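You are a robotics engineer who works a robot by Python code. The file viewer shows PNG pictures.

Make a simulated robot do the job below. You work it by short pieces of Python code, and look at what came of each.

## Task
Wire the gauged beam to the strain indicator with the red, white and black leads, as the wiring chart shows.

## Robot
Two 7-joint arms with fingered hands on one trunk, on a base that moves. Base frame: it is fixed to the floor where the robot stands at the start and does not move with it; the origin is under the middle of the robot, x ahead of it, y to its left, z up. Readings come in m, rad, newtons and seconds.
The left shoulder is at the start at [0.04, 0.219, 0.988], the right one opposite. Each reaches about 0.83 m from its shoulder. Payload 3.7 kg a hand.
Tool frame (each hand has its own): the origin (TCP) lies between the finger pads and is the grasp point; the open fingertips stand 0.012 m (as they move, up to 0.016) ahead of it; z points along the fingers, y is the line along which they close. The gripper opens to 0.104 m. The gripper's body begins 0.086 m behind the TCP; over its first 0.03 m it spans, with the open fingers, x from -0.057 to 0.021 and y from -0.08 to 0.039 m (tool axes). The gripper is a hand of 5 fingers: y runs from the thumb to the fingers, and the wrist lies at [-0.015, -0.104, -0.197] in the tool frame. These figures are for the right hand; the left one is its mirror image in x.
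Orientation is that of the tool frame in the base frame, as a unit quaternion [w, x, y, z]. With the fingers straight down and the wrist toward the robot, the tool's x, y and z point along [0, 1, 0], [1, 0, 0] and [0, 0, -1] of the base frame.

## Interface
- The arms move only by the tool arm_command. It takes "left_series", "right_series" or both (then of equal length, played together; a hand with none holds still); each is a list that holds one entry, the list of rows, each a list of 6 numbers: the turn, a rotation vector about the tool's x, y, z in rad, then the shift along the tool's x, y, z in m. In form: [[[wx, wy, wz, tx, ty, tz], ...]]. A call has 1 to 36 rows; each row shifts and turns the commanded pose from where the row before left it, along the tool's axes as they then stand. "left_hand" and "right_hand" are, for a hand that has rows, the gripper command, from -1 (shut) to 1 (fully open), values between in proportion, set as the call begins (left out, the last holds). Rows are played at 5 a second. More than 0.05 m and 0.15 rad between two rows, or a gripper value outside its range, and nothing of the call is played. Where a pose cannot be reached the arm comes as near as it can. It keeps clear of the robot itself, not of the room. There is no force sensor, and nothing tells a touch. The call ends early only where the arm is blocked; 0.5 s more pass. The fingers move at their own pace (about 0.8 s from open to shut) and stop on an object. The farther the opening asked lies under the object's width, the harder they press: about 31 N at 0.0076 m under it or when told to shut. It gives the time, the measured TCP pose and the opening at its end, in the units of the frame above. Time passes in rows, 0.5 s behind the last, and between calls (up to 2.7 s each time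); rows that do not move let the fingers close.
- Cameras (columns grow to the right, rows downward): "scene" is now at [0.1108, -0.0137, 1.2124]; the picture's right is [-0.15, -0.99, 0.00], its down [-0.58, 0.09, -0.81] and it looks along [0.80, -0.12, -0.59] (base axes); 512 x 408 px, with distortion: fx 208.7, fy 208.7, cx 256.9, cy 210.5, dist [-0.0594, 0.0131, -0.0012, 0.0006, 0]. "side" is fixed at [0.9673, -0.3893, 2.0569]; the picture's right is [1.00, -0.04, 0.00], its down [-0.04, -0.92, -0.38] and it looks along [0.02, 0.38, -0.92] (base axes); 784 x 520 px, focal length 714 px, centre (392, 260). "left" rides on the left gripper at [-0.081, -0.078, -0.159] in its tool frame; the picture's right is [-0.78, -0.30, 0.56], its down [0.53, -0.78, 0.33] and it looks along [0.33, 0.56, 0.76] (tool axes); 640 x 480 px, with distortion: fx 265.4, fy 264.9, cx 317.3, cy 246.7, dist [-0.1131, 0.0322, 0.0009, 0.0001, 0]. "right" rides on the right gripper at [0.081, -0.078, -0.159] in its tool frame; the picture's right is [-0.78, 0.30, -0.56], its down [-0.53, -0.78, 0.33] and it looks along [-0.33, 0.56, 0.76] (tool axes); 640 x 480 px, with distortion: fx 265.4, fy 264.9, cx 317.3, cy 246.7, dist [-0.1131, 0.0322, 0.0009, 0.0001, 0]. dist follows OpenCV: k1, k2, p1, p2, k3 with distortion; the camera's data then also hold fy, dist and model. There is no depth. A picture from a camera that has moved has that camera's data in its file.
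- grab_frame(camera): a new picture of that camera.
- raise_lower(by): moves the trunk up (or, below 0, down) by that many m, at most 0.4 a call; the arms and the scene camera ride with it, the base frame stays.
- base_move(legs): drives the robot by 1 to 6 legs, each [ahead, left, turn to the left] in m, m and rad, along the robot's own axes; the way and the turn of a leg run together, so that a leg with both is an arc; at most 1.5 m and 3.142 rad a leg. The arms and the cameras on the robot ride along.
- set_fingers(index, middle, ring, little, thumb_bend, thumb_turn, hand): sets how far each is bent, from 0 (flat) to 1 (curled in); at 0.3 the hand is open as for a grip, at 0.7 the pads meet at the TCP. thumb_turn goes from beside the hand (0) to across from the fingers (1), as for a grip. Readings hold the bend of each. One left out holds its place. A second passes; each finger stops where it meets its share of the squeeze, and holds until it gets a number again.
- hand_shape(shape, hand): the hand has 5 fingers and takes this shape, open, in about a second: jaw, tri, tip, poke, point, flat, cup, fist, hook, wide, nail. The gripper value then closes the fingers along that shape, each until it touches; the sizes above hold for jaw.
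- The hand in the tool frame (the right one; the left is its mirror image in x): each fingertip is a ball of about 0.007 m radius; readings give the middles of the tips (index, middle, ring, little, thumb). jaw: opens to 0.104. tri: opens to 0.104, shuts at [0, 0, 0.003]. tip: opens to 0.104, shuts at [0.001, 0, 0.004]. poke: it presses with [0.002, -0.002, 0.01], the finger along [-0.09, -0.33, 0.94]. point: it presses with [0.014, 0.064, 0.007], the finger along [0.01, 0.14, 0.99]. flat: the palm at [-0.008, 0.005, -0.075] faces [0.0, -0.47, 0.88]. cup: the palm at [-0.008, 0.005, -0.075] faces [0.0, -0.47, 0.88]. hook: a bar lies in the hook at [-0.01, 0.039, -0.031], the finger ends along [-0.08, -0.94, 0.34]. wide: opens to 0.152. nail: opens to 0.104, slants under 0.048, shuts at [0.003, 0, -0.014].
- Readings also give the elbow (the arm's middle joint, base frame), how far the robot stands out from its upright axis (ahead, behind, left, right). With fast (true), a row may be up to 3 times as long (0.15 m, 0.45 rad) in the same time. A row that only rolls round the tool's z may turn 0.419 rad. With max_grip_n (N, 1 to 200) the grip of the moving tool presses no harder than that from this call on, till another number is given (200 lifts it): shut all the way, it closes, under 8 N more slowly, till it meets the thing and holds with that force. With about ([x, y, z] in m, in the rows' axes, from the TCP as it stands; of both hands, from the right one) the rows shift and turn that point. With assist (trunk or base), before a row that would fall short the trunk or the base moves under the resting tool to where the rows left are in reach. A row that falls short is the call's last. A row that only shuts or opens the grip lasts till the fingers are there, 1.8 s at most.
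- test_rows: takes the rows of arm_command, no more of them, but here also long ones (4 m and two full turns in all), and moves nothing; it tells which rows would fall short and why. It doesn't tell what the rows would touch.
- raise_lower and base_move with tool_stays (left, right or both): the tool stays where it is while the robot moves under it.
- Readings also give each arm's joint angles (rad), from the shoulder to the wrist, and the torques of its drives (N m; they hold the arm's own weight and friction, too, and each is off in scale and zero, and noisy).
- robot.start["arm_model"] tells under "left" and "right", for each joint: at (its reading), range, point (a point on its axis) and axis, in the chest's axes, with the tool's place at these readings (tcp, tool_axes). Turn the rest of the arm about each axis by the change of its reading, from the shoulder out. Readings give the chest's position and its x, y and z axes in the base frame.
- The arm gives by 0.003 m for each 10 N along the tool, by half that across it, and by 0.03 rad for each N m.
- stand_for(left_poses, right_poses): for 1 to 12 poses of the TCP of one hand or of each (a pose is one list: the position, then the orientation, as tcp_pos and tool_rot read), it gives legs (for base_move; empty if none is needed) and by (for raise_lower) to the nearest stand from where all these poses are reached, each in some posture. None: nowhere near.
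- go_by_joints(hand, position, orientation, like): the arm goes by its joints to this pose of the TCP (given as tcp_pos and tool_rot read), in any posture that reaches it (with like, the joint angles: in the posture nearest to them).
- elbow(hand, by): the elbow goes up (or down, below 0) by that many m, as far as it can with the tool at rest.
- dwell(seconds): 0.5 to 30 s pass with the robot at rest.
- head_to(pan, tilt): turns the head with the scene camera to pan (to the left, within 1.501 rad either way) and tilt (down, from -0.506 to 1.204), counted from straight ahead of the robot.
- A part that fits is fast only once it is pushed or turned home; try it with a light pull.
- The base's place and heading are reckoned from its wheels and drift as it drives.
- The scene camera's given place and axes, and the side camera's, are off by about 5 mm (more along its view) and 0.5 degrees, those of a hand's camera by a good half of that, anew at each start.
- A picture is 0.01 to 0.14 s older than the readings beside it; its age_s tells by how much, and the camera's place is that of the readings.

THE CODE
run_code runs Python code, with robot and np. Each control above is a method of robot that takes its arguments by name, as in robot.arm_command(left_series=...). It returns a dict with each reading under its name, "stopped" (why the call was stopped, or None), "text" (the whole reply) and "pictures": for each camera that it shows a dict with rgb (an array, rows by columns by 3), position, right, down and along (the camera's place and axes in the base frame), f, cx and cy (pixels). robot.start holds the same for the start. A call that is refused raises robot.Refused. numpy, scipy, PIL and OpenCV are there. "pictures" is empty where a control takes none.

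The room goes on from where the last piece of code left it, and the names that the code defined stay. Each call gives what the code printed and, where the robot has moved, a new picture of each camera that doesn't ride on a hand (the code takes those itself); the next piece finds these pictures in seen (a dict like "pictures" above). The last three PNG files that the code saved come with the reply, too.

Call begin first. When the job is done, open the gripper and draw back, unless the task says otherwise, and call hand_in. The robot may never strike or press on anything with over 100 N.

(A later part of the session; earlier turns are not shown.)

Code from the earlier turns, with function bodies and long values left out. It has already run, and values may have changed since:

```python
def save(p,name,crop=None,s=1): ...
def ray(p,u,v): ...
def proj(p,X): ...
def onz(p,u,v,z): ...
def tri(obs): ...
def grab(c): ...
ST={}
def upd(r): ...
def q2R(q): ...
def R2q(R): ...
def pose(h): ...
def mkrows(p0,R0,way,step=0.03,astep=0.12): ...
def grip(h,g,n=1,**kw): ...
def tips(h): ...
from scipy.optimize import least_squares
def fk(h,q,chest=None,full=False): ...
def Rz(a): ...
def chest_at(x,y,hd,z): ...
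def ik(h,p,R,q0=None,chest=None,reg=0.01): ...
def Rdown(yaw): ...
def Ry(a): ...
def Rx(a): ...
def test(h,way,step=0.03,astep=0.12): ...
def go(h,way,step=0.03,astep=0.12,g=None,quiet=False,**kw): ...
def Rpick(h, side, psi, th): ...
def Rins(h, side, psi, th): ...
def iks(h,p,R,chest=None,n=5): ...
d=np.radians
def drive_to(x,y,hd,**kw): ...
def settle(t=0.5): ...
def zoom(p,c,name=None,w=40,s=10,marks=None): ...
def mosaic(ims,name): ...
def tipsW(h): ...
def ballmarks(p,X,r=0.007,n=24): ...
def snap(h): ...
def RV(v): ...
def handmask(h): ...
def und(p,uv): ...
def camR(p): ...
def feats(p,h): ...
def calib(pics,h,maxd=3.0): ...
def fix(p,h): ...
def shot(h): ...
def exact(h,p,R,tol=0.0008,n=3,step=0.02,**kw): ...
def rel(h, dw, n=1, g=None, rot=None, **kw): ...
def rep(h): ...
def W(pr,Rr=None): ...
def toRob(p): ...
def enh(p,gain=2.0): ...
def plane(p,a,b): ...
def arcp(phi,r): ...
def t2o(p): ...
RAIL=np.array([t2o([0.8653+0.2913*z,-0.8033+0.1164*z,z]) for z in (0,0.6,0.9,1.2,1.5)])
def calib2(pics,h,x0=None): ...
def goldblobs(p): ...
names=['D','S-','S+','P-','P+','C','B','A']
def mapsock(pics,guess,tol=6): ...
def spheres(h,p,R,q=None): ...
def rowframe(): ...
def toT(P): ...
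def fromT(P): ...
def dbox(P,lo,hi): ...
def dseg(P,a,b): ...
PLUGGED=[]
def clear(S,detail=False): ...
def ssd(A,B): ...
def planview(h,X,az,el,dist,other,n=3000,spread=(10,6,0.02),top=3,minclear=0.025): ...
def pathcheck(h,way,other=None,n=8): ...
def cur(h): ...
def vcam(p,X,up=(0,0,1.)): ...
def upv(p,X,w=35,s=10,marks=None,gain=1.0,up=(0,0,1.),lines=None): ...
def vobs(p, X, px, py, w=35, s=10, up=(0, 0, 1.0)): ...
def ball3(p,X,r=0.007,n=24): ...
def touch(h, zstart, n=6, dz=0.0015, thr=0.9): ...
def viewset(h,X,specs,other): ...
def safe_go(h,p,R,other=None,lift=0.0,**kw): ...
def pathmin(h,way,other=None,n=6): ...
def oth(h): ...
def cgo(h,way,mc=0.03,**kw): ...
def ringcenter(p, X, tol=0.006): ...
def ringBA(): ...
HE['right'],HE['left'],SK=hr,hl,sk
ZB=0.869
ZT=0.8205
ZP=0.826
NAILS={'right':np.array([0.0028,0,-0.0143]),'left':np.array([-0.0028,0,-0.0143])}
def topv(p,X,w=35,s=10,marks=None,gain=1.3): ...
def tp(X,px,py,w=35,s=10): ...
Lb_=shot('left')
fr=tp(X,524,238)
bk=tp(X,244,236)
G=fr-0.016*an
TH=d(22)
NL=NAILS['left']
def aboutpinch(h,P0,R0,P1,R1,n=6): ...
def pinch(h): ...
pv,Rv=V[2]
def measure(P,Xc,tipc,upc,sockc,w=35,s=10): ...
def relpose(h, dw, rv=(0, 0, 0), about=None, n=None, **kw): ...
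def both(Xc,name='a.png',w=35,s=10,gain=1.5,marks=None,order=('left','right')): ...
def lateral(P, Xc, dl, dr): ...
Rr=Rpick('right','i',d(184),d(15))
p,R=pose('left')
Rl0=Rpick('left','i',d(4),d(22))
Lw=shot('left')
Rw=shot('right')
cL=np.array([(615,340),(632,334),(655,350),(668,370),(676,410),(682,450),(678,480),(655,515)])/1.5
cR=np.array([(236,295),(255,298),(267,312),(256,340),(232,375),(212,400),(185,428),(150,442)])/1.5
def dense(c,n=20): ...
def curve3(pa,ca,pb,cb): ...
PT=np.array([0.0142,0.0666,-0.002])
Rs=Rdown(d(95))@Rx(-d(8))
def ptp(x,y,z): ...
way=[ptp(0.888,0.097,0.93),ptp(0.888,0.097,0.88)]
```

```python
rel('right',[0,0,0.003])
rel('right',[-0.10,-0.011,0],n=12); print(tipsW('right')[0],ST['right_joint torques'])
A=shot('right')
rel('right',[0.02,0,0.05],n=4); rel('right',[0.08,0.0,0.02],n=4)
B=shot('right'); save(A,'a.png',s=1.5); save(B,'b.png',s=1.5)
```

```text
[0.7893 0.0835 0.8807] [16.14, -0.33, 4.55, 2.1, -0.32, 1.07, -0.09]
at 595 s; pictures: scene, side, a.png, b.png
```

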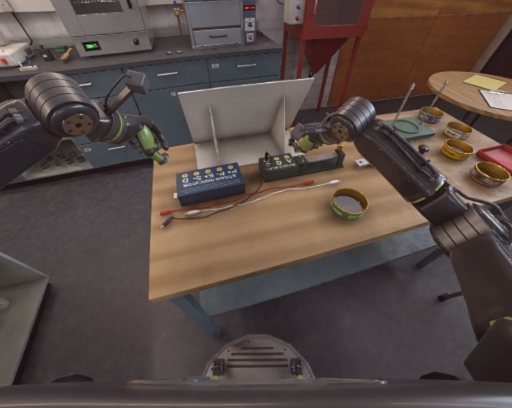

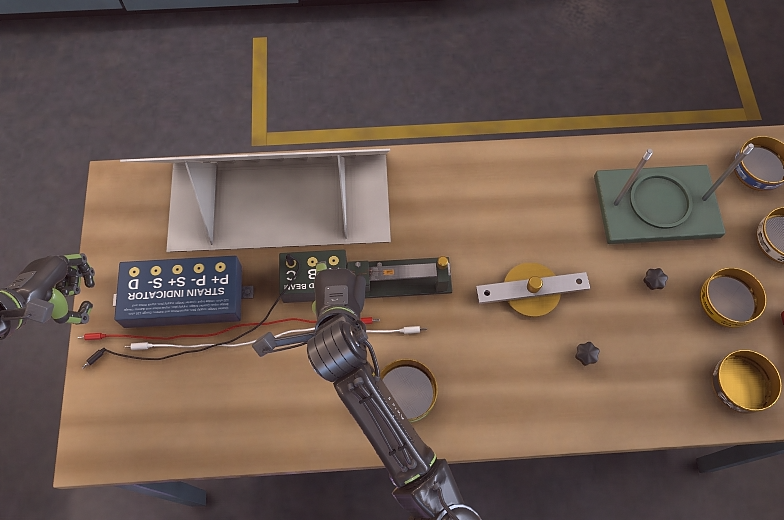

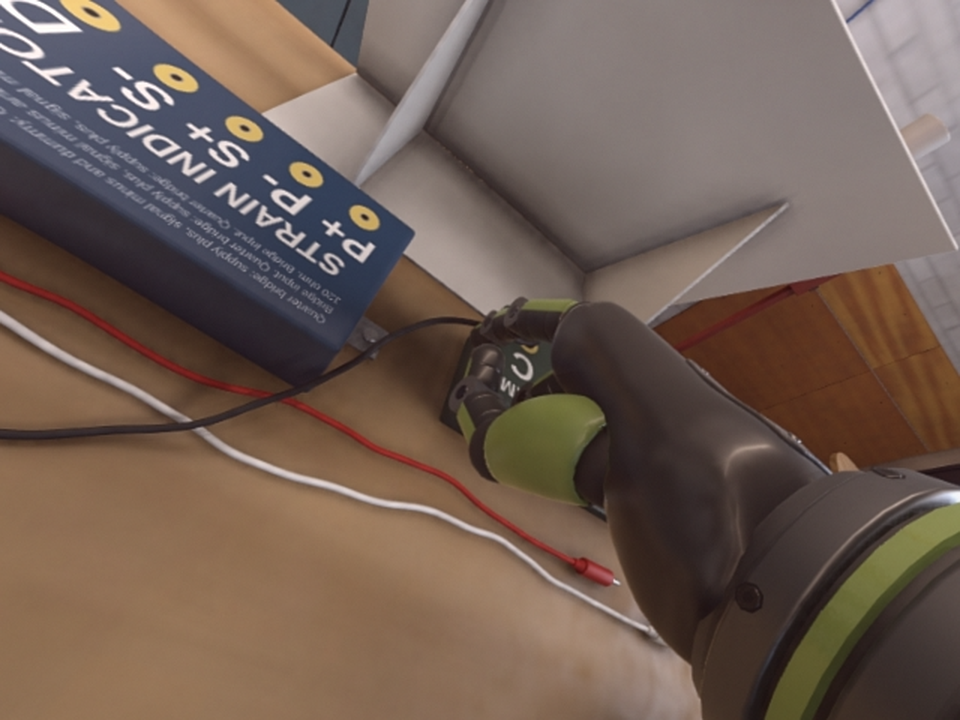

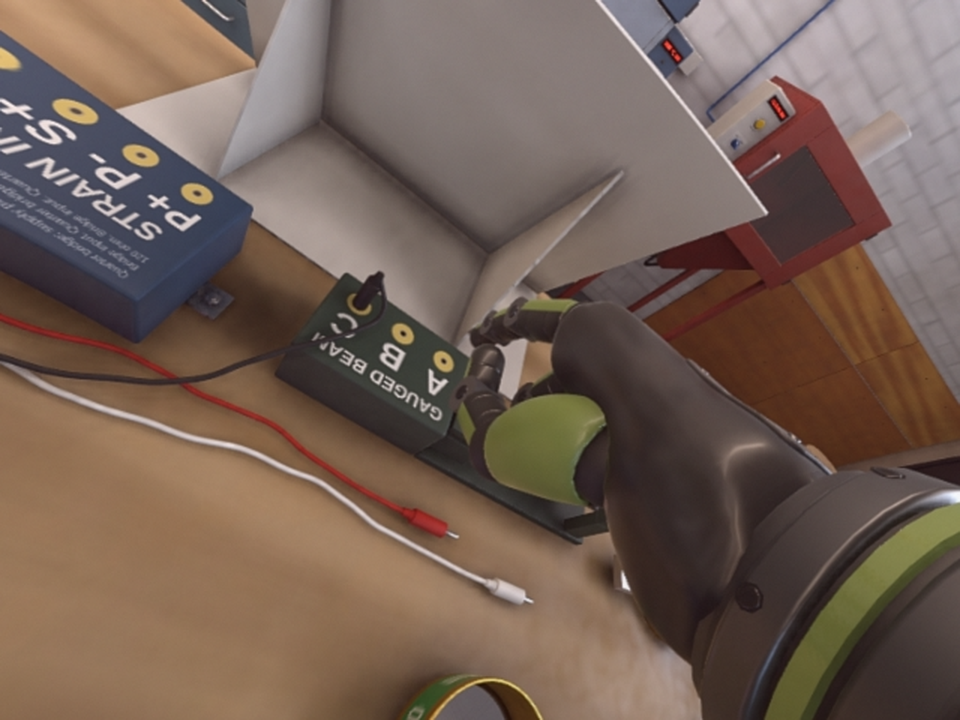

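```python
Xw=onz(B,510/1.5,591/1.5,ZP); Xr=onz(B,430/1.5,523/1.5,ZP); print(Xw,Xr)
upd(robot.hand_shape(shape='nail',hand='right')); grip('right',-0.7)
PARKR=(np.array([1.25,0.05,1.10]),Rpick('right','i',d(165),d(5)))
print(cgo('right',[(np.array([1.05,0.04,1.05]),Rr),PARKR]),clear(cur('right'),True))
for X in (Xw,Xr):
    Rp=Rpick('left','i',d(4),TH); q,e=ik('left',np.r_[X[:2],0.8285]-Rp@NL,Rp); S_=spheres('left',np.r_[X[:2],0.8285]-Rp@NL,Rp,q); print(q.round(2),e,clear(S_,True),ssd(S_,cur('right')))
for n in 'BA':
  for pz in (110,120,130):
    Ri=Rins('left','i',d(pz),TH); pi_=SK[n]+[0,0,0.022]-Ri@NL; q,e=ik('left',pi_,Ri); print(n,pz,q.round(2),round(e,4),clear(spheres('left',pi_,Ri,q),True))
```

```text
[1.0449 0.0189 0.826 ] [0.9593 0.0331 0.826 ]
SKIP right 0.103 0.237 0.1
False {'beam': (0.087, 0), 'plugC': (0.102, 2), 'sieve': (0.106, 8), 'table': (0.126, 8)}
[ 1.25 -0.38 -1.57  0.62  0.61 -0.81  1.72] 0.26359060758293823 {'sieve': (-0.01, 9), 'table': (-0.0, 0), 'beam': (0.013, 3), 'knob': (0.044, 2)} 0.0022171710598900204
[ 1.27 -0.36 -1.51  0.53  0.7  -0.9   1.55] 0.0008138756140819452 {'beam': (-0.008, 3), 'table': (-0.0, 0), 'sieve': (0.02, 8), 'plugC': (0.079, 10)} -0.03481501091703271
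B 110 [ 1.45 -0.15 -1.99  0.85  0.24 -0.8   0.48] 0.0004 {'plugC': (-0.001, 8), 'beam': (0.014, 0), 'table': (0.02, 14), 'brace': (0.077, 2)}
B 120 [ 1.41 -0.29 -1.99  0.65  0.33 -0.91  0.45] 0.0007 {'plugC': (0.006, 8), 'beam': (0.014, 0), 'table': (0.02, 14), 'sieve': (0.071, 14)}
B 130 [ 1.27 -0.38 -1.6   0.45  0.03 -1.    0.31] 0.0438 {'plugC': (0.012, 1), 'beam': (0.014, 0), 'table': (0.02, 14), 'sieve': (0.037, 14)}
A 110 [ 1.39 -0.34 -2.    0.53  0.31 -0.68  0.39] 0.001 {'beam': (0.012, 0), 'table': (0.02, 14), 'plugC': (0.024, 8), 'sieve': (0.067, 14)}
A 120 [ 1.27 -0.38 -1.59  0.45  0.01 -0.82  0.26] 0.0629 {'beam': (0.012, 2), 'table': (0.02, 14), 'plugC': (0.03, 8), 'sieve': (0.033, 14)}
A 130 [ 1.27 -0.38 -1.58  0.48  0.   -0.95  0.31] 0.162 {'sieve': (-0.0, 14), 'beam': (0.014, 0), 'table': (0.02, 14), 'plugC': (0.036, 8)}
at 599 s; pictures: scene, side
```

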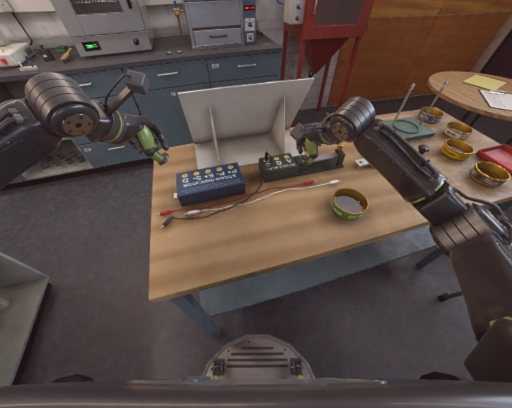

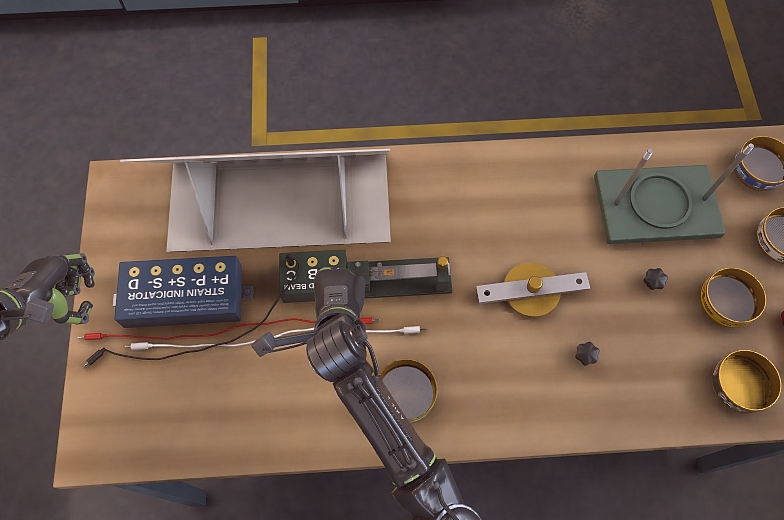

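```python
print(cgo('right',[(np.array([1.10,0.02,0.98]),Rr)])); settle(); Ra=shot('right')
print(cgo('right',[(np.array([1.13,0.10,0.97]),RV([0,0,0.15])@Rr)])); settle(); Rb=shot('right')
save(Ra,'a.png',s=2); save(Rb,'b.png',s=2)
```

```text
right at [1.1012 0.0199 0.9776] err [ 0.0012 -0.0001 -0.0024] 0.006 q [1.267, 0.703, -0.703, 0.977, 1.312, -1.344, -0.096] elbow [1.1242, -0.3528, 1.0672]
True
SKIP right 0.072 0.411 0.157
False
at 602 s; pictures: scene, side, a.png, b.png
```

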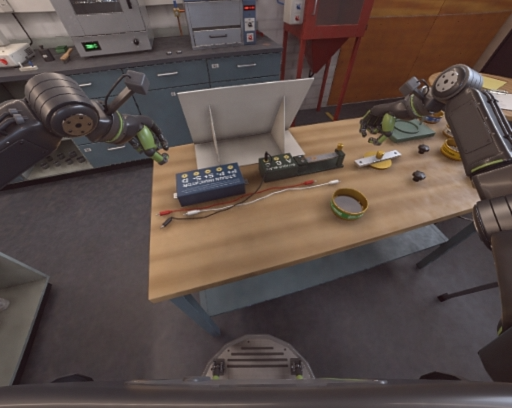

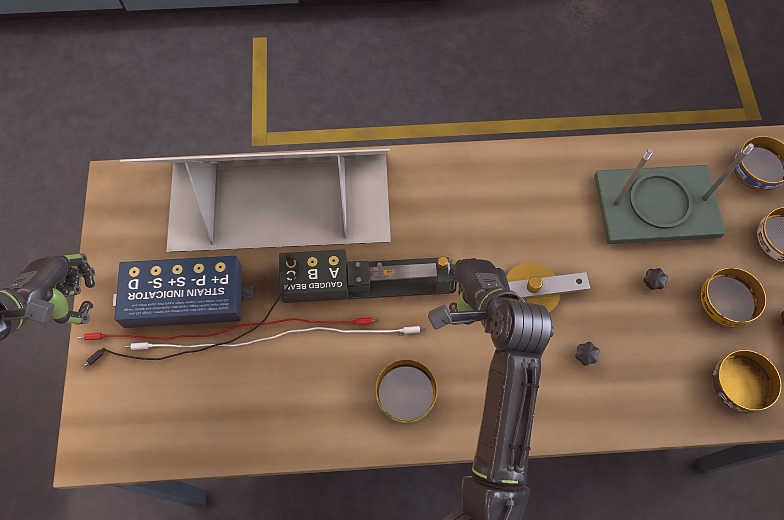

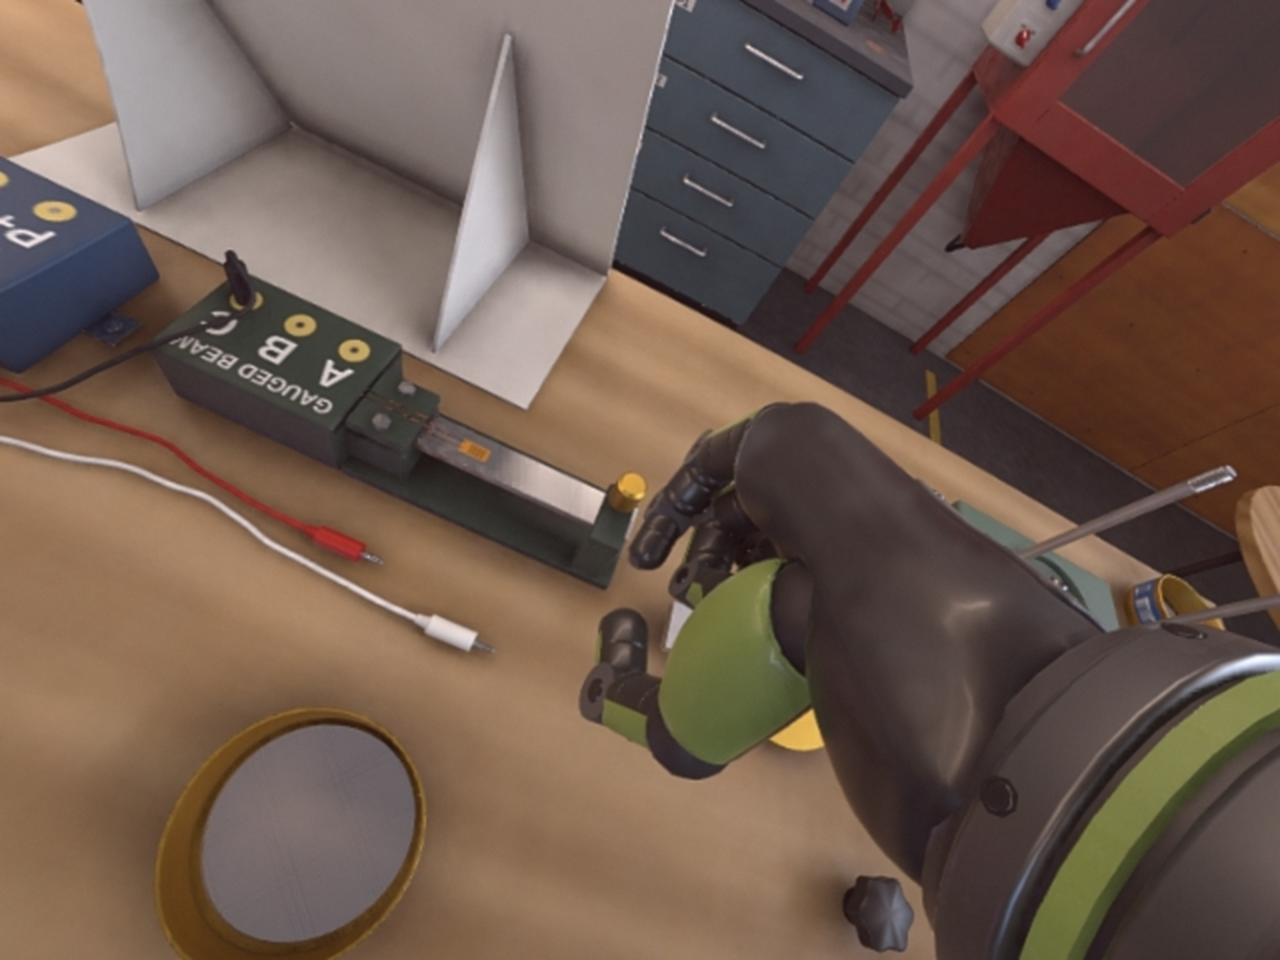

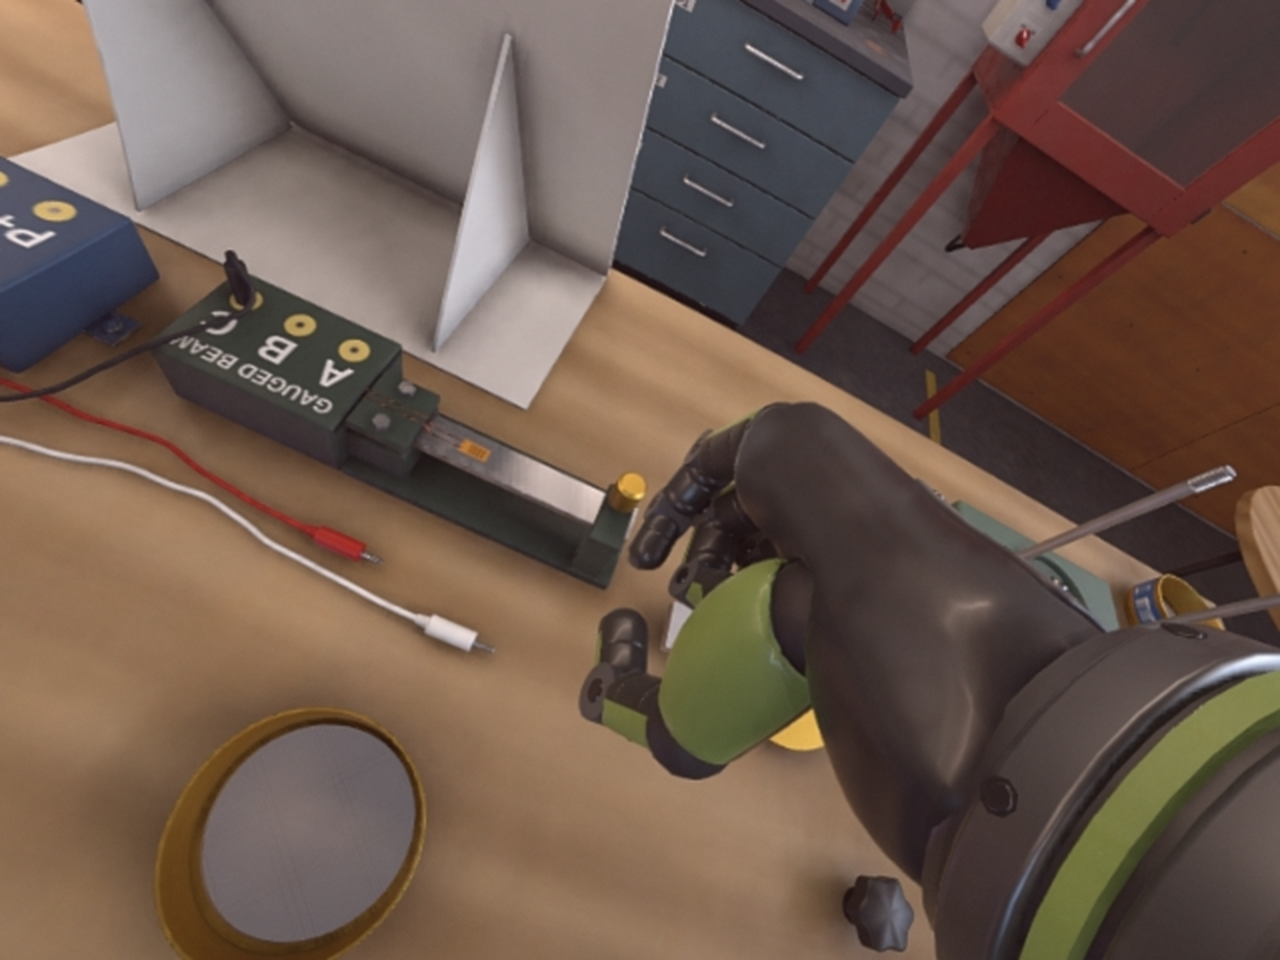

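```python
rimR=np.array([(320,709),(400,745),(426,820),(400,890),(330,958),(158,880),(185,790),(250,725)])/2
rimL=np.array([(677,215),(700,187),(760,175),(830,192),(859,235),(835,277),(780,287),(710,270)])/1.5
def f(x):
    return np.r_[[np.linalg.norm(onz(Ra,u,v,x[2])[:2]-x[:2])-x[3] for u,v in rimR],[np.linalg.norm(onz(Lb_,u,v,x[2])[:2]-x[:2])-x[3] for u,v in rimL]]
s=least_squares(f,[1.03,-0.1,0.855,0.052]); print(s.x,np.abs(s.fun).max()); SIEVE=s.x; print(toT(SIEVE[:3]))
for n,(u,v,z) in dict(base1=(340,468,ZT),base2=(606,588,ZT),box=(338,466,ZT),clampTop1=(347,427,0.865),clampTop2=(412,448,0.865),post=(590,541,0.875),red=(338,544,ZP),white=(451,634,ZP),brace=(435,351,0.823),chartc=(527,408,0.822)).items():
    X=onz(Ra,u/2,v/2,z); print(n,X,toT(X)[0])
Xw=onz(Ra,451/2,634/2,ZP); Xr=onz(Ra,338/2,544/2,ZP)
for (x,y,hd,z) in [(0.75,-0.50,1.2,1.12),(0.75,-0.50,1.3,1.12),(0.78,-0.48,1.3,1.12),(0.75,-0.50,1.2,1.05)]:
    ch=chest_at(x,y,hd,z); print(x,y,hd,z,'foot',np.hypot(x-0.945,y+0.7925))
    for nm,p,R in [('white',np.r_[Xw[:2],0.8285],Rpick('left','i',d(4),TH)),('B130',SK['B']+[0,0,0.022],Rins('left','i',d(130),TH)),('A130',SK['A']+[0,0,0.022],Rins('left','i',d(130),TH))]:
        q,e=ik('left',p-R@NL,R,None,ch); print('   ',nm,q.round(2),round(e,3))
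```

```text
[ 1.0362 -0.0959  0.8567  0.0523] 0.0020611765539680985
[[ 0.47   -0.2371  0.8567]]
base1 [0.9262 0.0776 0.8205] [ 0.3755 -0.0546  0.8205]
base2 [1.1184 0.0944 0.8205] [ 0.5685 -0.0547  0.8205]
box [0.9242 0.0782 0.8205] [ 0.3736 -0.0539  0.8205]
clampTop1 [0.932  0.0842 0.865 ] [ 0.3819 -0.0485  0.865 ]
clampTop2 [0.9704 0.0932 0.865 ] [ 0.421  -0.0429  0.865 ]
post [1.0905 0.0913 0.875 ] [ 0.5404 -0.0553  0.875 ]
red [0.9593 0.0324 0.826 ] [ 0.4046 -0.1026  0.826 ]
white [1.0456 0.018  0.826 ] [ 0.4893 -0.1244  0.826 ]
brace [0.919  0.1982 0.823 ] [0.3789 0.0661 0.823 ]
chartc [1.0033 0.1943 0.822 ] [0.4625 0.0549 0.822 ]
0.75 -0.5 1.2 1.12 foot 0.3515412493577389
    white [ 1.21  0.04 -1.48  1.25  0.5  -1.28  1.9 ] 0.0
    B130 [ 1.54  0.23 -2.01  1.47  0.31 -1.49  0.68] 0.0
    A130 [ 1.52  0.11 -2.    1.31  0.35 -1.45  0.66] 0.0
0.75 -0.5 1.3 1.12 foot 0.3515412493577389
    white [ 1.23 -0.1  -1.51  1.12  0.53 -1.22  1.84] 0.0
    B130 [ 1.53  0.09 -2.01  1.36  0.32 -1.42  0.65] 0.0
    A130 [ 1.51 -0.03 -2.    1.18  0.36 -1.38  0.62] 0.0
0.78 -0.48 1.3 1.12 foot 0.3533854128285433
    white [ 1.19  0.01 -1.5   1.34  0.48 -1.31  1.9 ] 0.0
    B130 [ 1.54  0.19 -2.02  1.54  0.29 -1.5   0.69] 0.0
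    A130 [ 1.54  0.07 -2.01  1.39  0.34 -1.47  0.67] 0.0
0.75 -0.5 1.2 1.05 foot 0.3515412493577389
    white [ 1.34  0.05 -1.45  1.33  0.62 -1.38  1.87] 0.0
    B130 [ 1.67  0.27 -1.95  1.55  0.41 -1.53  0.59] 0.0
    A130 [ 1.66  0.15 -1.94  1.4   0.45 -1.49  0.57] 0.0
at 602 s; pictures: none, as the robot has not moved
```

```python
go('left',[(np.array([0.53,-0.06,1.02]),Rl0)],quiet=True)
go('right',[(np.array([1.05,-0.03,1.03]),Rr)],quiet=True)
drive_to(0.742,-0.505,1.25); print(ST['right_tcp_pos'],ST['right_elbow'],ST['left_tcp_pos'],clear(cur('right'),True),clear(cur('left'),True))
def register(P,use=None,apply=True):
    # planar shift and turn of the socket map from ring pictures
    global SK
    A_=[];B_=[]
    for p in P:
        for n in (use or names):
            if n in PLUGGED: continue
            r=ringcenter(p,SK[n])
            if r is not None: A_.append(SK[n][:2]);B_.append(r[2][:2])
    A_=np.array(A_);B_=np.array(B_); print('rings',len(A_))
    if len(A_)<2: return
    ca,cb=A_.mean(0),B_.mean(0); a=A_-ca;b=B_-cb; th=np.arctan2((a[:,0]*b[:,1]-a[:,1]*b[:,0]).sum(),(a*b).sum())
    if np.ptp(A_[:,0])<0.15: th=0
    Q=Rz(th)[:2,:2]; print('shift',(cb-ca)*1000,'turn',th,'res',np.abs(a@Q.T-b).max()*1000)
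    if apply: SK={n:np.r_[Q@(X[:2]-ca)+cb,X[2]] for n,X in SK.items()}
P=[]
for pl in ([0.66,0.03,0.99],[0.74,0.05,0.99]):
    if cgo('left',[(np.array(pl),RV([0,0,0.2])@Rl0)],quiet=True): settle(); P.append(shot('left'))
register(P); register(P); print(SK)
save(P[-1],'l.png',s=1.5)
```

```text
base [0.7326, -0.506, 1.251]
[1.1918, -0.0337, 1.0325] [1.2347, -0.3973, 1.0724] [0.6699, 0.0037, 1.0191] {'ladder': (0.149, 20), 'lid': (0.171, 0), 'knob': (0.182, 2), 'sieve': (0.204, 1)} {'chart': (0.151, 3), 'ind': (0.157, 0), 'brace': (0.177, 3), 'plugC': (0.204, 2)}
rings 7
shift [-0.2087 -0.3574] turn -0.0002492553784606021 res 1.0767990056956416
rings 7
shift [-0.001  -0.0058] turn -2.6068362625553802e-06 res 1.0775113680345227
{'D': array([0.5471, 0.0989, 0.869 ]), 'S-': array([0.5851, 0.1023, 0.869 ]), 'S+': array([0.623 , 0.1056, 0.869 ]), 'P-': array([0.661 , 0.1089, 0.869 ]), 'P+': array([0.6989, 0.1122, 0.869 ]), 'C': array([0.8246, 0.1231, 0.8693]), 'B': array([0.8625, 0.1265, 0.8693]), 'A': array([0.9004, 0.1299, 0.8693])}
at 610 s; pictures: scene, side, l.png
```

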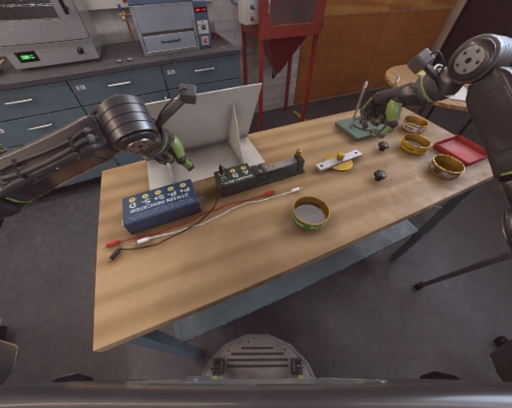

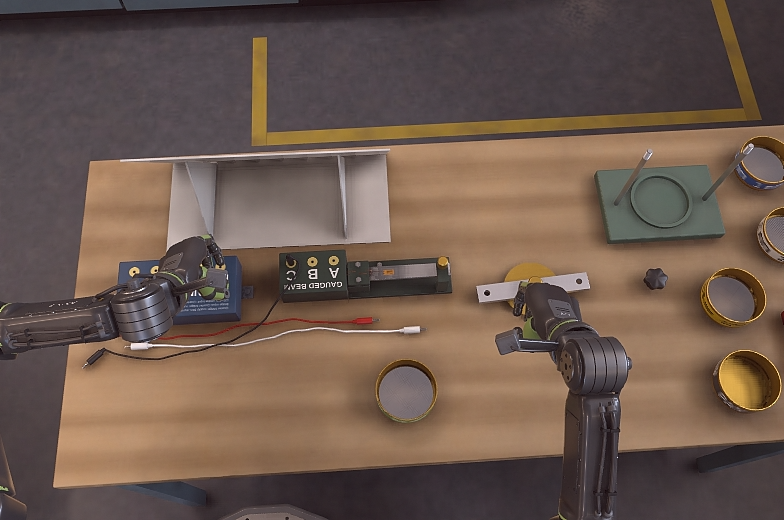

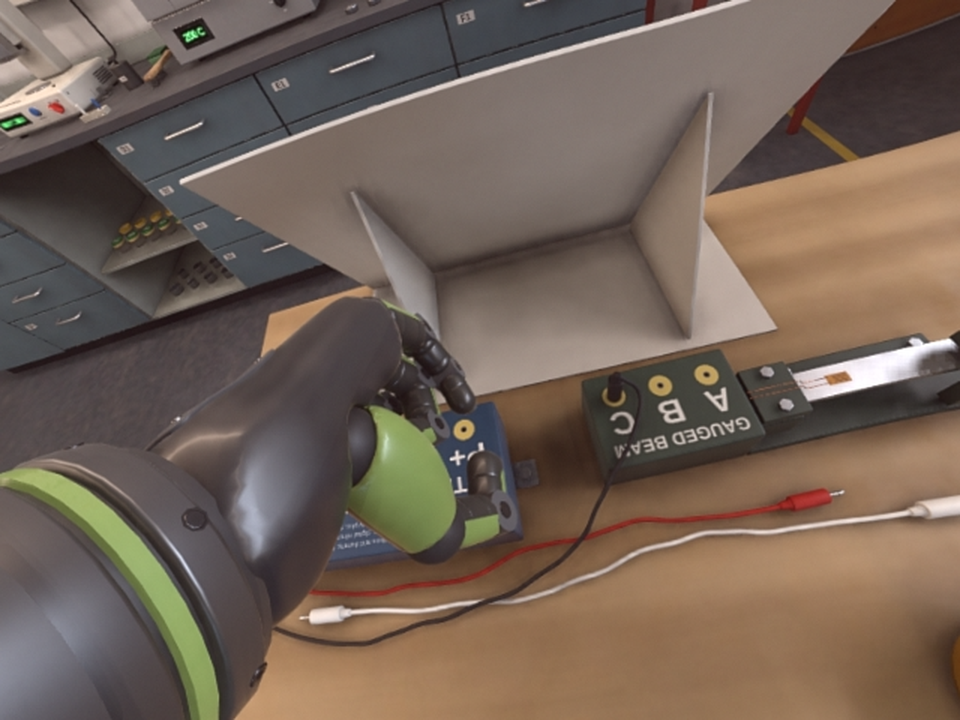

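```python
def clear(S,detail=False):
    P=toT(S[:,:3]); r=S[:,3]; D={}
    D['table']=dbox(P,[-0.125,-0.375,0.74],[1.4,0.27,ZT])
    D['ind']=dbox(P,[-0.025,-0.075,0.8],[0.182,0.018,ZB])
    D['beam']=np.min([dbox(P,[0.257,-0.055,0.8],[0.377,0.018,ZB]),dbox(P,[0.377,-0.048,0.8],[0.423,0.002,ZB+0.002]),dbox(P,[0.377,-0.055,0.8],[0.57,0.008,0.83]),dbox(P,[0.42,-0.038,0.85],[0.56,-0.01,0.865])],axis=0)
    D['knob']=dbox(P,[0.538,-0.055,0.8],[0.565,0.0,0.905])
    e=np.c_[np.hypot(P[:,0]-0.47,P[:,1]+0.237)-0.053,P[:,2]-0.858]; D['sieve']=np.linalg.norm(np.maximum(e,0),axis=1)+np.minimum(e.max(1),0)
    D['lid']=dbox(P,[0.61,-0.12,0.8],[0.82,-0.01,0.875])
    Q=P.copy(); Q[:,0]=np.maximum(np.maximum(0.04-P[:,0],P[:,0]-0.465),0)
    D['chart']=dseg(Q,[0,0.25,0.825],[0,0.10,1.088])
    D['brace']=np.minimum(dseg(P,[0.12,0.064,0.825],[0.12,0.13,1.03]),dseg(P,[0.379,0.064,0.825],[0.379,0.13,1.03]))
    D['ladder']=dseg(S[:,:3],RAIL[0],RAIL[-1])-0.03
    for n in PLUGGED: D['plug'+n]=dseg(S[:,:3],SK[n],SK[n]+[0,0,0.033])-0.0055
    out={k:(float((v-r).min()),int((v-r).argmin())) for k,v in D.items()}
    if detail: return {k:(round(v[0],3),v[1]) for k,v in sorted(out.items(),key=lambda kv:kv[1][0])[:4]}
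    return min(v[0] for v in out.values())
def look_plug(h,X,psi,offs=((-0.055,0.0,0.06),(-0.03,0.025,0.05))):
    R=Rpick(h,'i',psi,TH); a=np.array([np.cos(psi),np.sin(psi),0]); y=R[:,1]; P=[]
    for da,dy,dz in offs:
        if cgo(h,[(X+a*da+y*dy+[0,0,dz]-R@NAILS[h],R)],mc=0.012,quiet=True): settle(); P.append(shot(h))
    mosaic([topv(p,X) for p in P],'a.png'); save(P[-1],'b.png',s=1.5); return P
grip('left',-0.62)
go('right',[(np.array([1.25,-0.02,1.05]),pose('right')[1])]); print(clear(cur('right'),True))
print(cgo('left',[(Xw+[-0.12,0,0.12],Rl0)],quiet=True))
P=look_plug('left',Xw,d(4)); print(ssd(cur('left'),cur('right')))
```

```text
right at [ 1.2504 -0.0202  1.0496] err [ 0.0004 -0.0002 -0.0004] 0.002 q [1.389, 0.763, -0.707, 1.054, 1.342, -1.492, -0.012] elbow [1.228, -0.3749, 1.0968]
{'ladder': (0.163, 21), 'lid': (0.185, 0), 'knob': (0.222, 2), 'table': (0.235, 0)}
True
0.17343489277036775
at 617 s; pictures: scene, side, a.png, b.png
```

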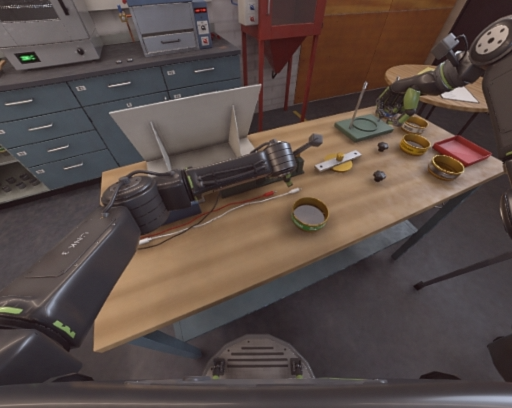

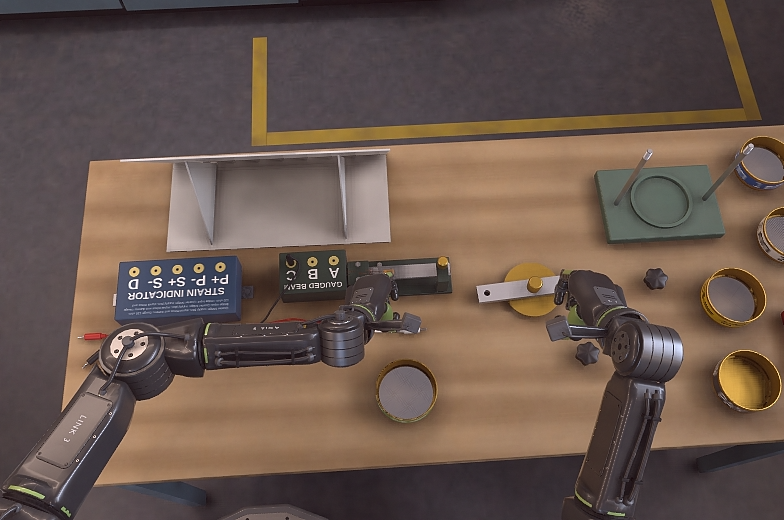

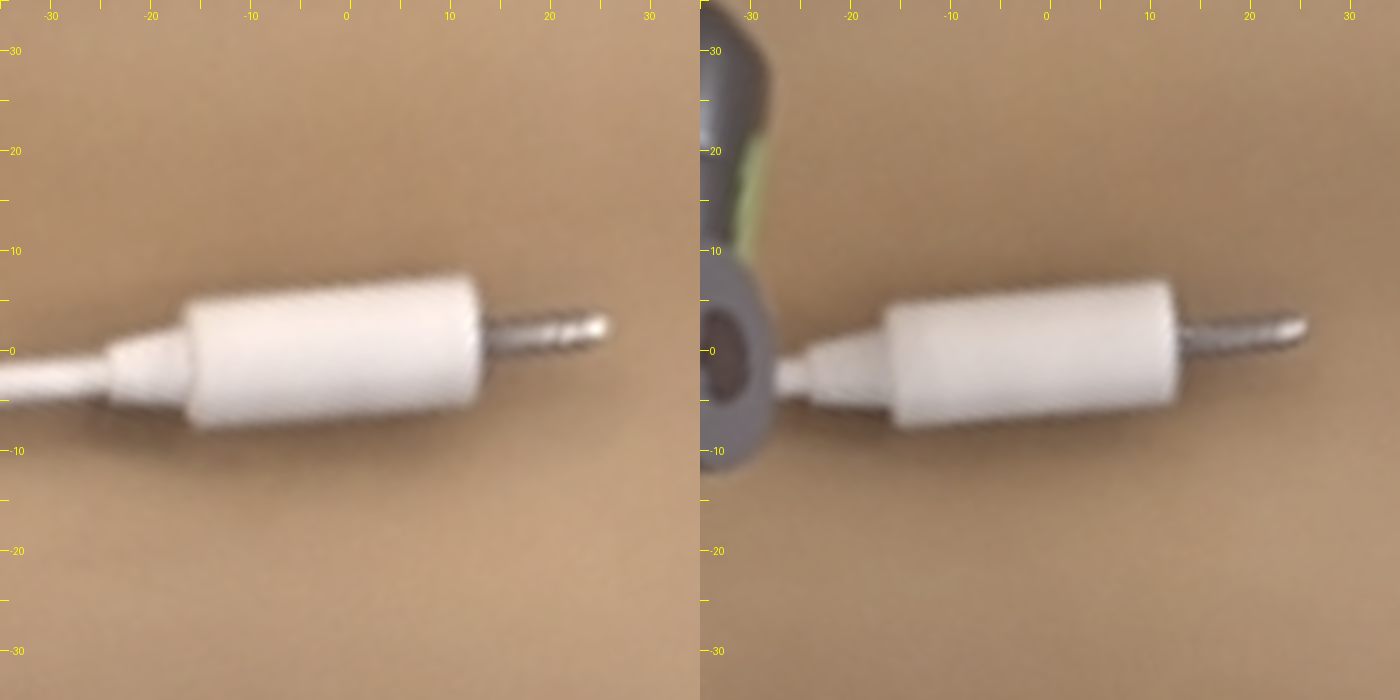

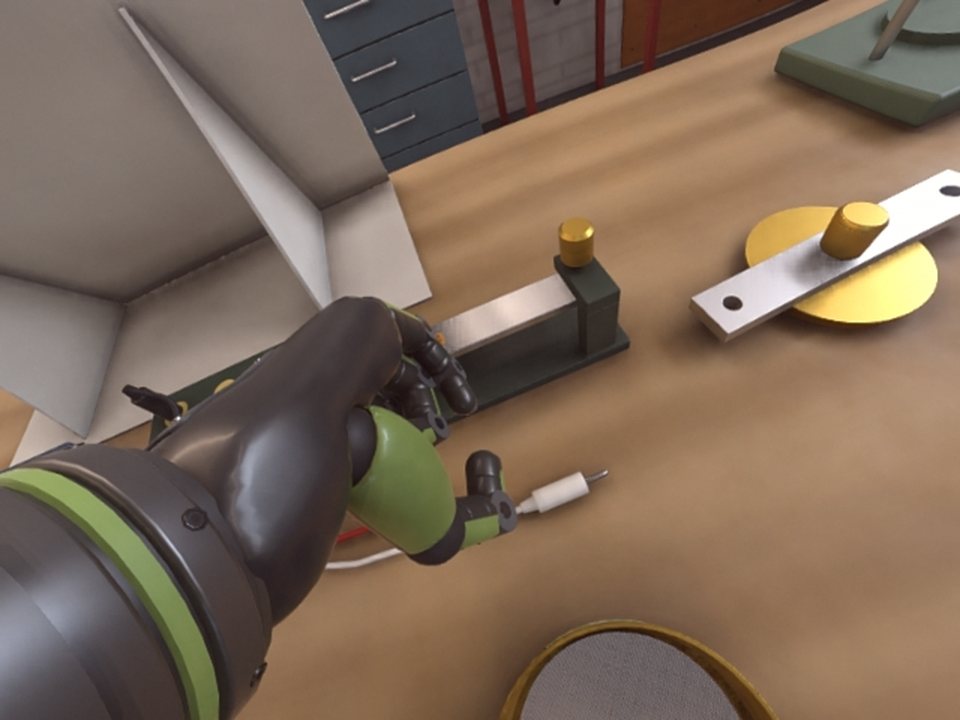

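```python
def descend(h,X,frpx,bkpx,back=0.016,dy=0.0):
    global G,fr,bk
    fr=tp(X,*frpx); bk=tp(X,*bkpx); an=(fr-bk)/np.linalg.norm(fr-bk); psi=np.arctan2(an[1],an[0]); R=Rpick(h,'i',psi,TH); G=fr-back*an+R[:,1]*dy; N_=NAILS[h]
    S_=spheres(h,np.r_[G[:2],0.8285]-R@N_,R); print('G',G,np.degrees(psi),clear(S_,True))
    go(h,[(np.r_[G[:2],max(pinch(h)[2],0.86)]-R@N_,R),(np.r_[G[:2],0.85]-R@N_,R)],quiet=True,step=0.02); settle()
    go(h,[(np.r_[G[:2],0.84]-R@N_,R)],quiet=True); e=pinch(h)-np.r_[G[:2],0.84]; print('err',e*1000)
    p=shot(h); T=tipsW(h)
    mosaic([topv(p,G,marks=np.array([fr,bk,G,np.r_[T[0,:2],ZP],np.r_[T[4,:2],ZP]])),zoom(p,(320,292),w=50,s=7)],'a.png'); save(p,'b.png',s=1.5); return p
p=descend('left',Xw,(474,340),(190,366))
```

```text
G [1.042  0.0175 0.826 ] 5.230807175553212 {'table': (-0.0, 0), 'sieve': (0.001, 9), 'beam': (0.025, 2), 'knob': (0.054, 2)}
err [ 0.53    1.6063 -1.2887]
at 619 s; pictures: scene, side, a.png, b.png
```

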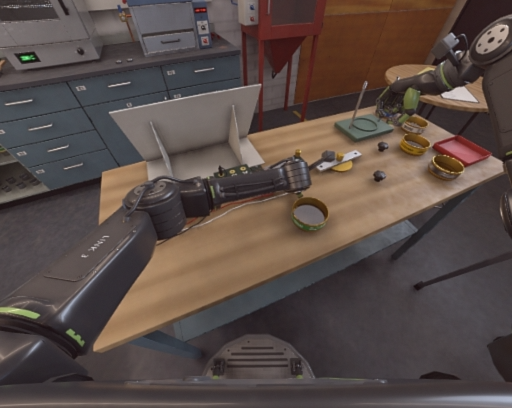

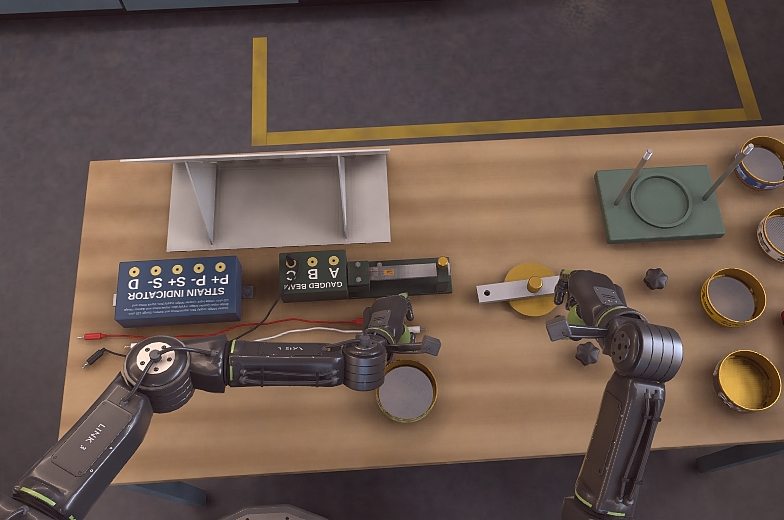

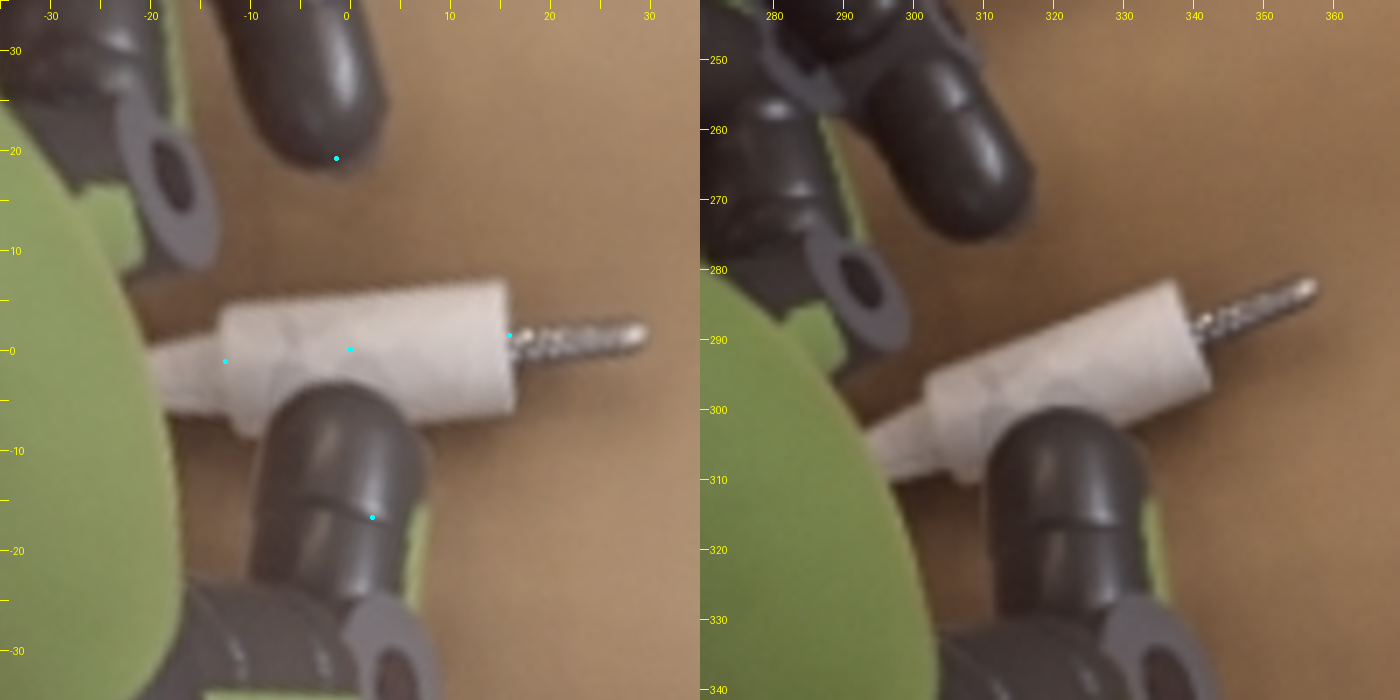

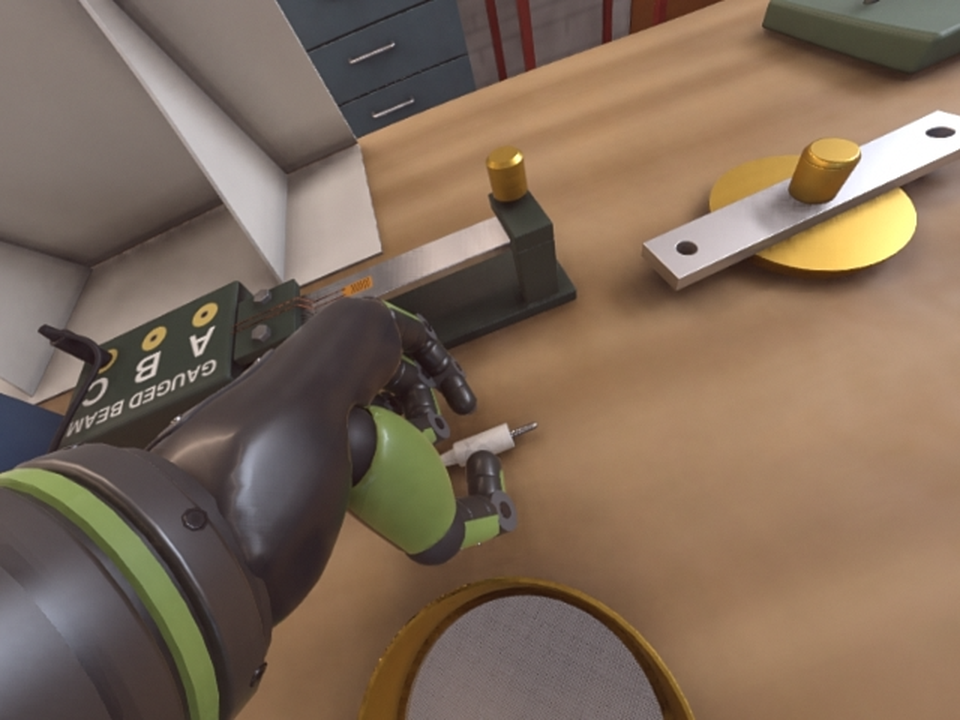

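```python
def grasp(h,corr=(0,0),lift=0.012):
    z=pinch(h)[2]; rel(h,[corr[0]/1000,corr[1]/1000,0]); z=(z+pinch(h)[2])/2
    rel(h,[0,0,0.8325-z],n=2); zs=[pinch(h)[2]]; t0=[ST[h+'_joint torques'][0]]
    for i in range(5):
        rel(h,[0,0,-0.0015]); t=ST[h+'_joint torques'][0]; zz=pinch(h)[2]; print('  z',round(zz,4),'tq',t)
        if t<np.mean(t0)-0.9 or zz<0.8278: break
        t0.append(t)
    grip(h,-1,n=6,max_grip_n=5); rep(h); A=[shot(h)]
    rel(h,[0,0,lift],n=2); rep(h); A.append(shot(h))
    mosaic([zoom(enh(p,1.1),(320,292),w=45,s=6) for p in A],'a.png')
grasp('left',(0,-2))
```

```text
z 0.831 tq 18.88
  z 0.8287 tq 18.61
  z 0.8277 tq 17.31
[1.0437 0.0186 0.8131] idx [1.0417 0.0278 0.8276] thb [1.0414 0.0055 0.8284] w 0.0077 tq [18.62, -2.24, 5.12, 0.52, -0.62, 0.07, 0.12]
[1.0439 0.0156 0.8246] idx [1.042  0.0252 0.8378] thb [1.0416 0.0025 0.8399] w 0.0072 tq [19.04, -1.85, 6.33, 0.53, -0.79, 0.03, 0.13]
at 624 s; pictures: scene, side, a.png
```

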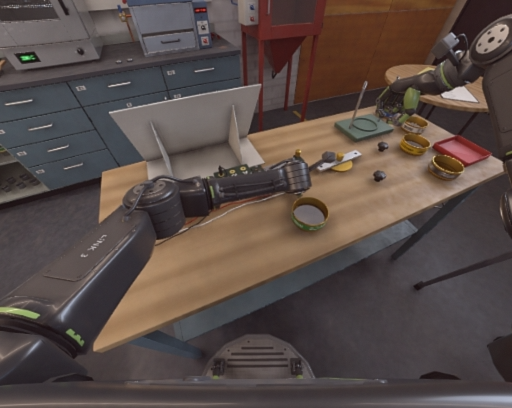

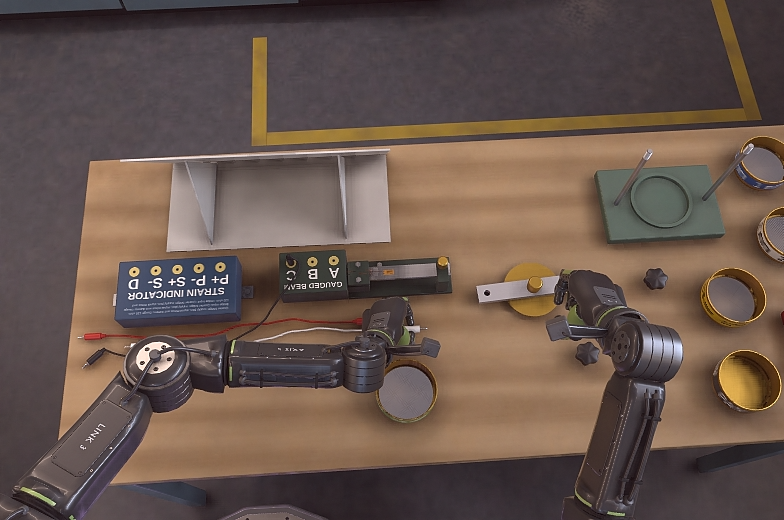

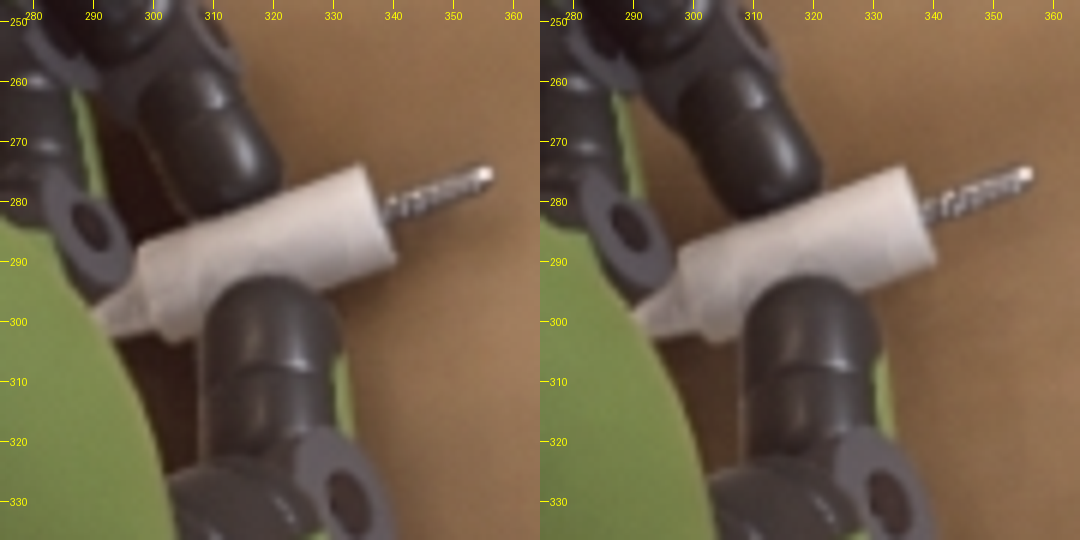

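```python
P0=pinch('left'); R0_=pose('left')[1]; Ri=Rins('left','i',d(130),TH)
P1=P0+[-0.02,0,0.07]; P2=np.array([0.92,0.05,0.95])
wayL=aboutpinch('left',P0,R0_,P1,R0_,1)+aboutpinch('left',P1,R0_,P2,Ri)+[(SK['B']+[0.01,-0.01,0.075]-Ri@NL,Ri),(SK['B']+[0,0,0.05]-Ri@NL,Ri)]
pathcheck('left',wayL[1:],oth('left'),n=2)
pi_=SK['B']+[0,0,0.02]-Ri@NL; q,e=ik('left',pi_,Ri); SL=np.vstack([spheres('left',pi_,Ri,q),spheres('left',pi_+[0,0,0.04],Ri,q)]); print(clear(SL,True))
V=planview('right',SK['B']+[0,0,0.01],-12,13,0.22,SL,n=14000,spread=(12,3,0.03),minclear=0.022,top=5)
```

```text
path left clear {'plugC': (0.017, 1), 'beam': (0.042, 0), 'table': (0.048, 14), 'sieve': (0.057, 14)} other 0.145 ikerr 0.0 qend [ 1.7   0.06 -2.18  1.39  0.51 -1.39  0.78]
{'plugC': (0.012, 1), 'beam': (0.012, 0), 'table': (0.018, 14), 'sieve': (0.047, 14)}
9.4 (-29, 14, 0.209, 134, 68) [0.9797 0.203  0.9931] [ 1.4   0.26 -1.67  0.65  0.39  0.71  0.13] {'knob': (0.054, 14), 'sieve': (0.059, 14), 'chart': (0.066, 7), 'brace': (0.071, 0)} 0.028
9.4 (-32, 12, 0.229, 182, 86) [1.0069 0.1934 0.9523] [ 1.02  0.09 -0.31  0.72  1.66 -0.86 -2.17] {'knob': (0.043, 9), 'sieve': (0.044, 14), 'table': (0.071, 14), 'beam': (0.073, 8)} 0.036
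9.6 (-34, 14, 0.235, 103, 90) [1.0296 0.1927 0.9531] [ 1.    0.09 -0.23  0.72  1.69 -0.82 -1.97] {'knob': (0.031, 8), 'sieve': (0.051, 14), 'beam': (0.065, 8), 'lid': (0.067, 13)} 0.067
9.7 (-28, 13, 0.231, 128, 102) [0.9899 0.1896 0.9938] [ 1.11  0.03 -0.14  0.54  1.8  -1.08 -2.49] {'knob': (0.054, 14), 'sieve': (0.055, 14), 'table': (0.071, 14), 'lid': (0.076, 16)} 0.038
10.1 (-30, 10, 0.225, 96, 87) [1.0138 0.1981 0.9712] [ 1.07  0.03 -0.08  0.51  1.82 -0.98 -2.37] {'sieve': (0.042, 14), 'knob': (0.042, 12), 'lid': (0.05, 16), 'table': (0.061, 14)} 0.057
at 624 s; pictures: none, as the robot has not moved
```

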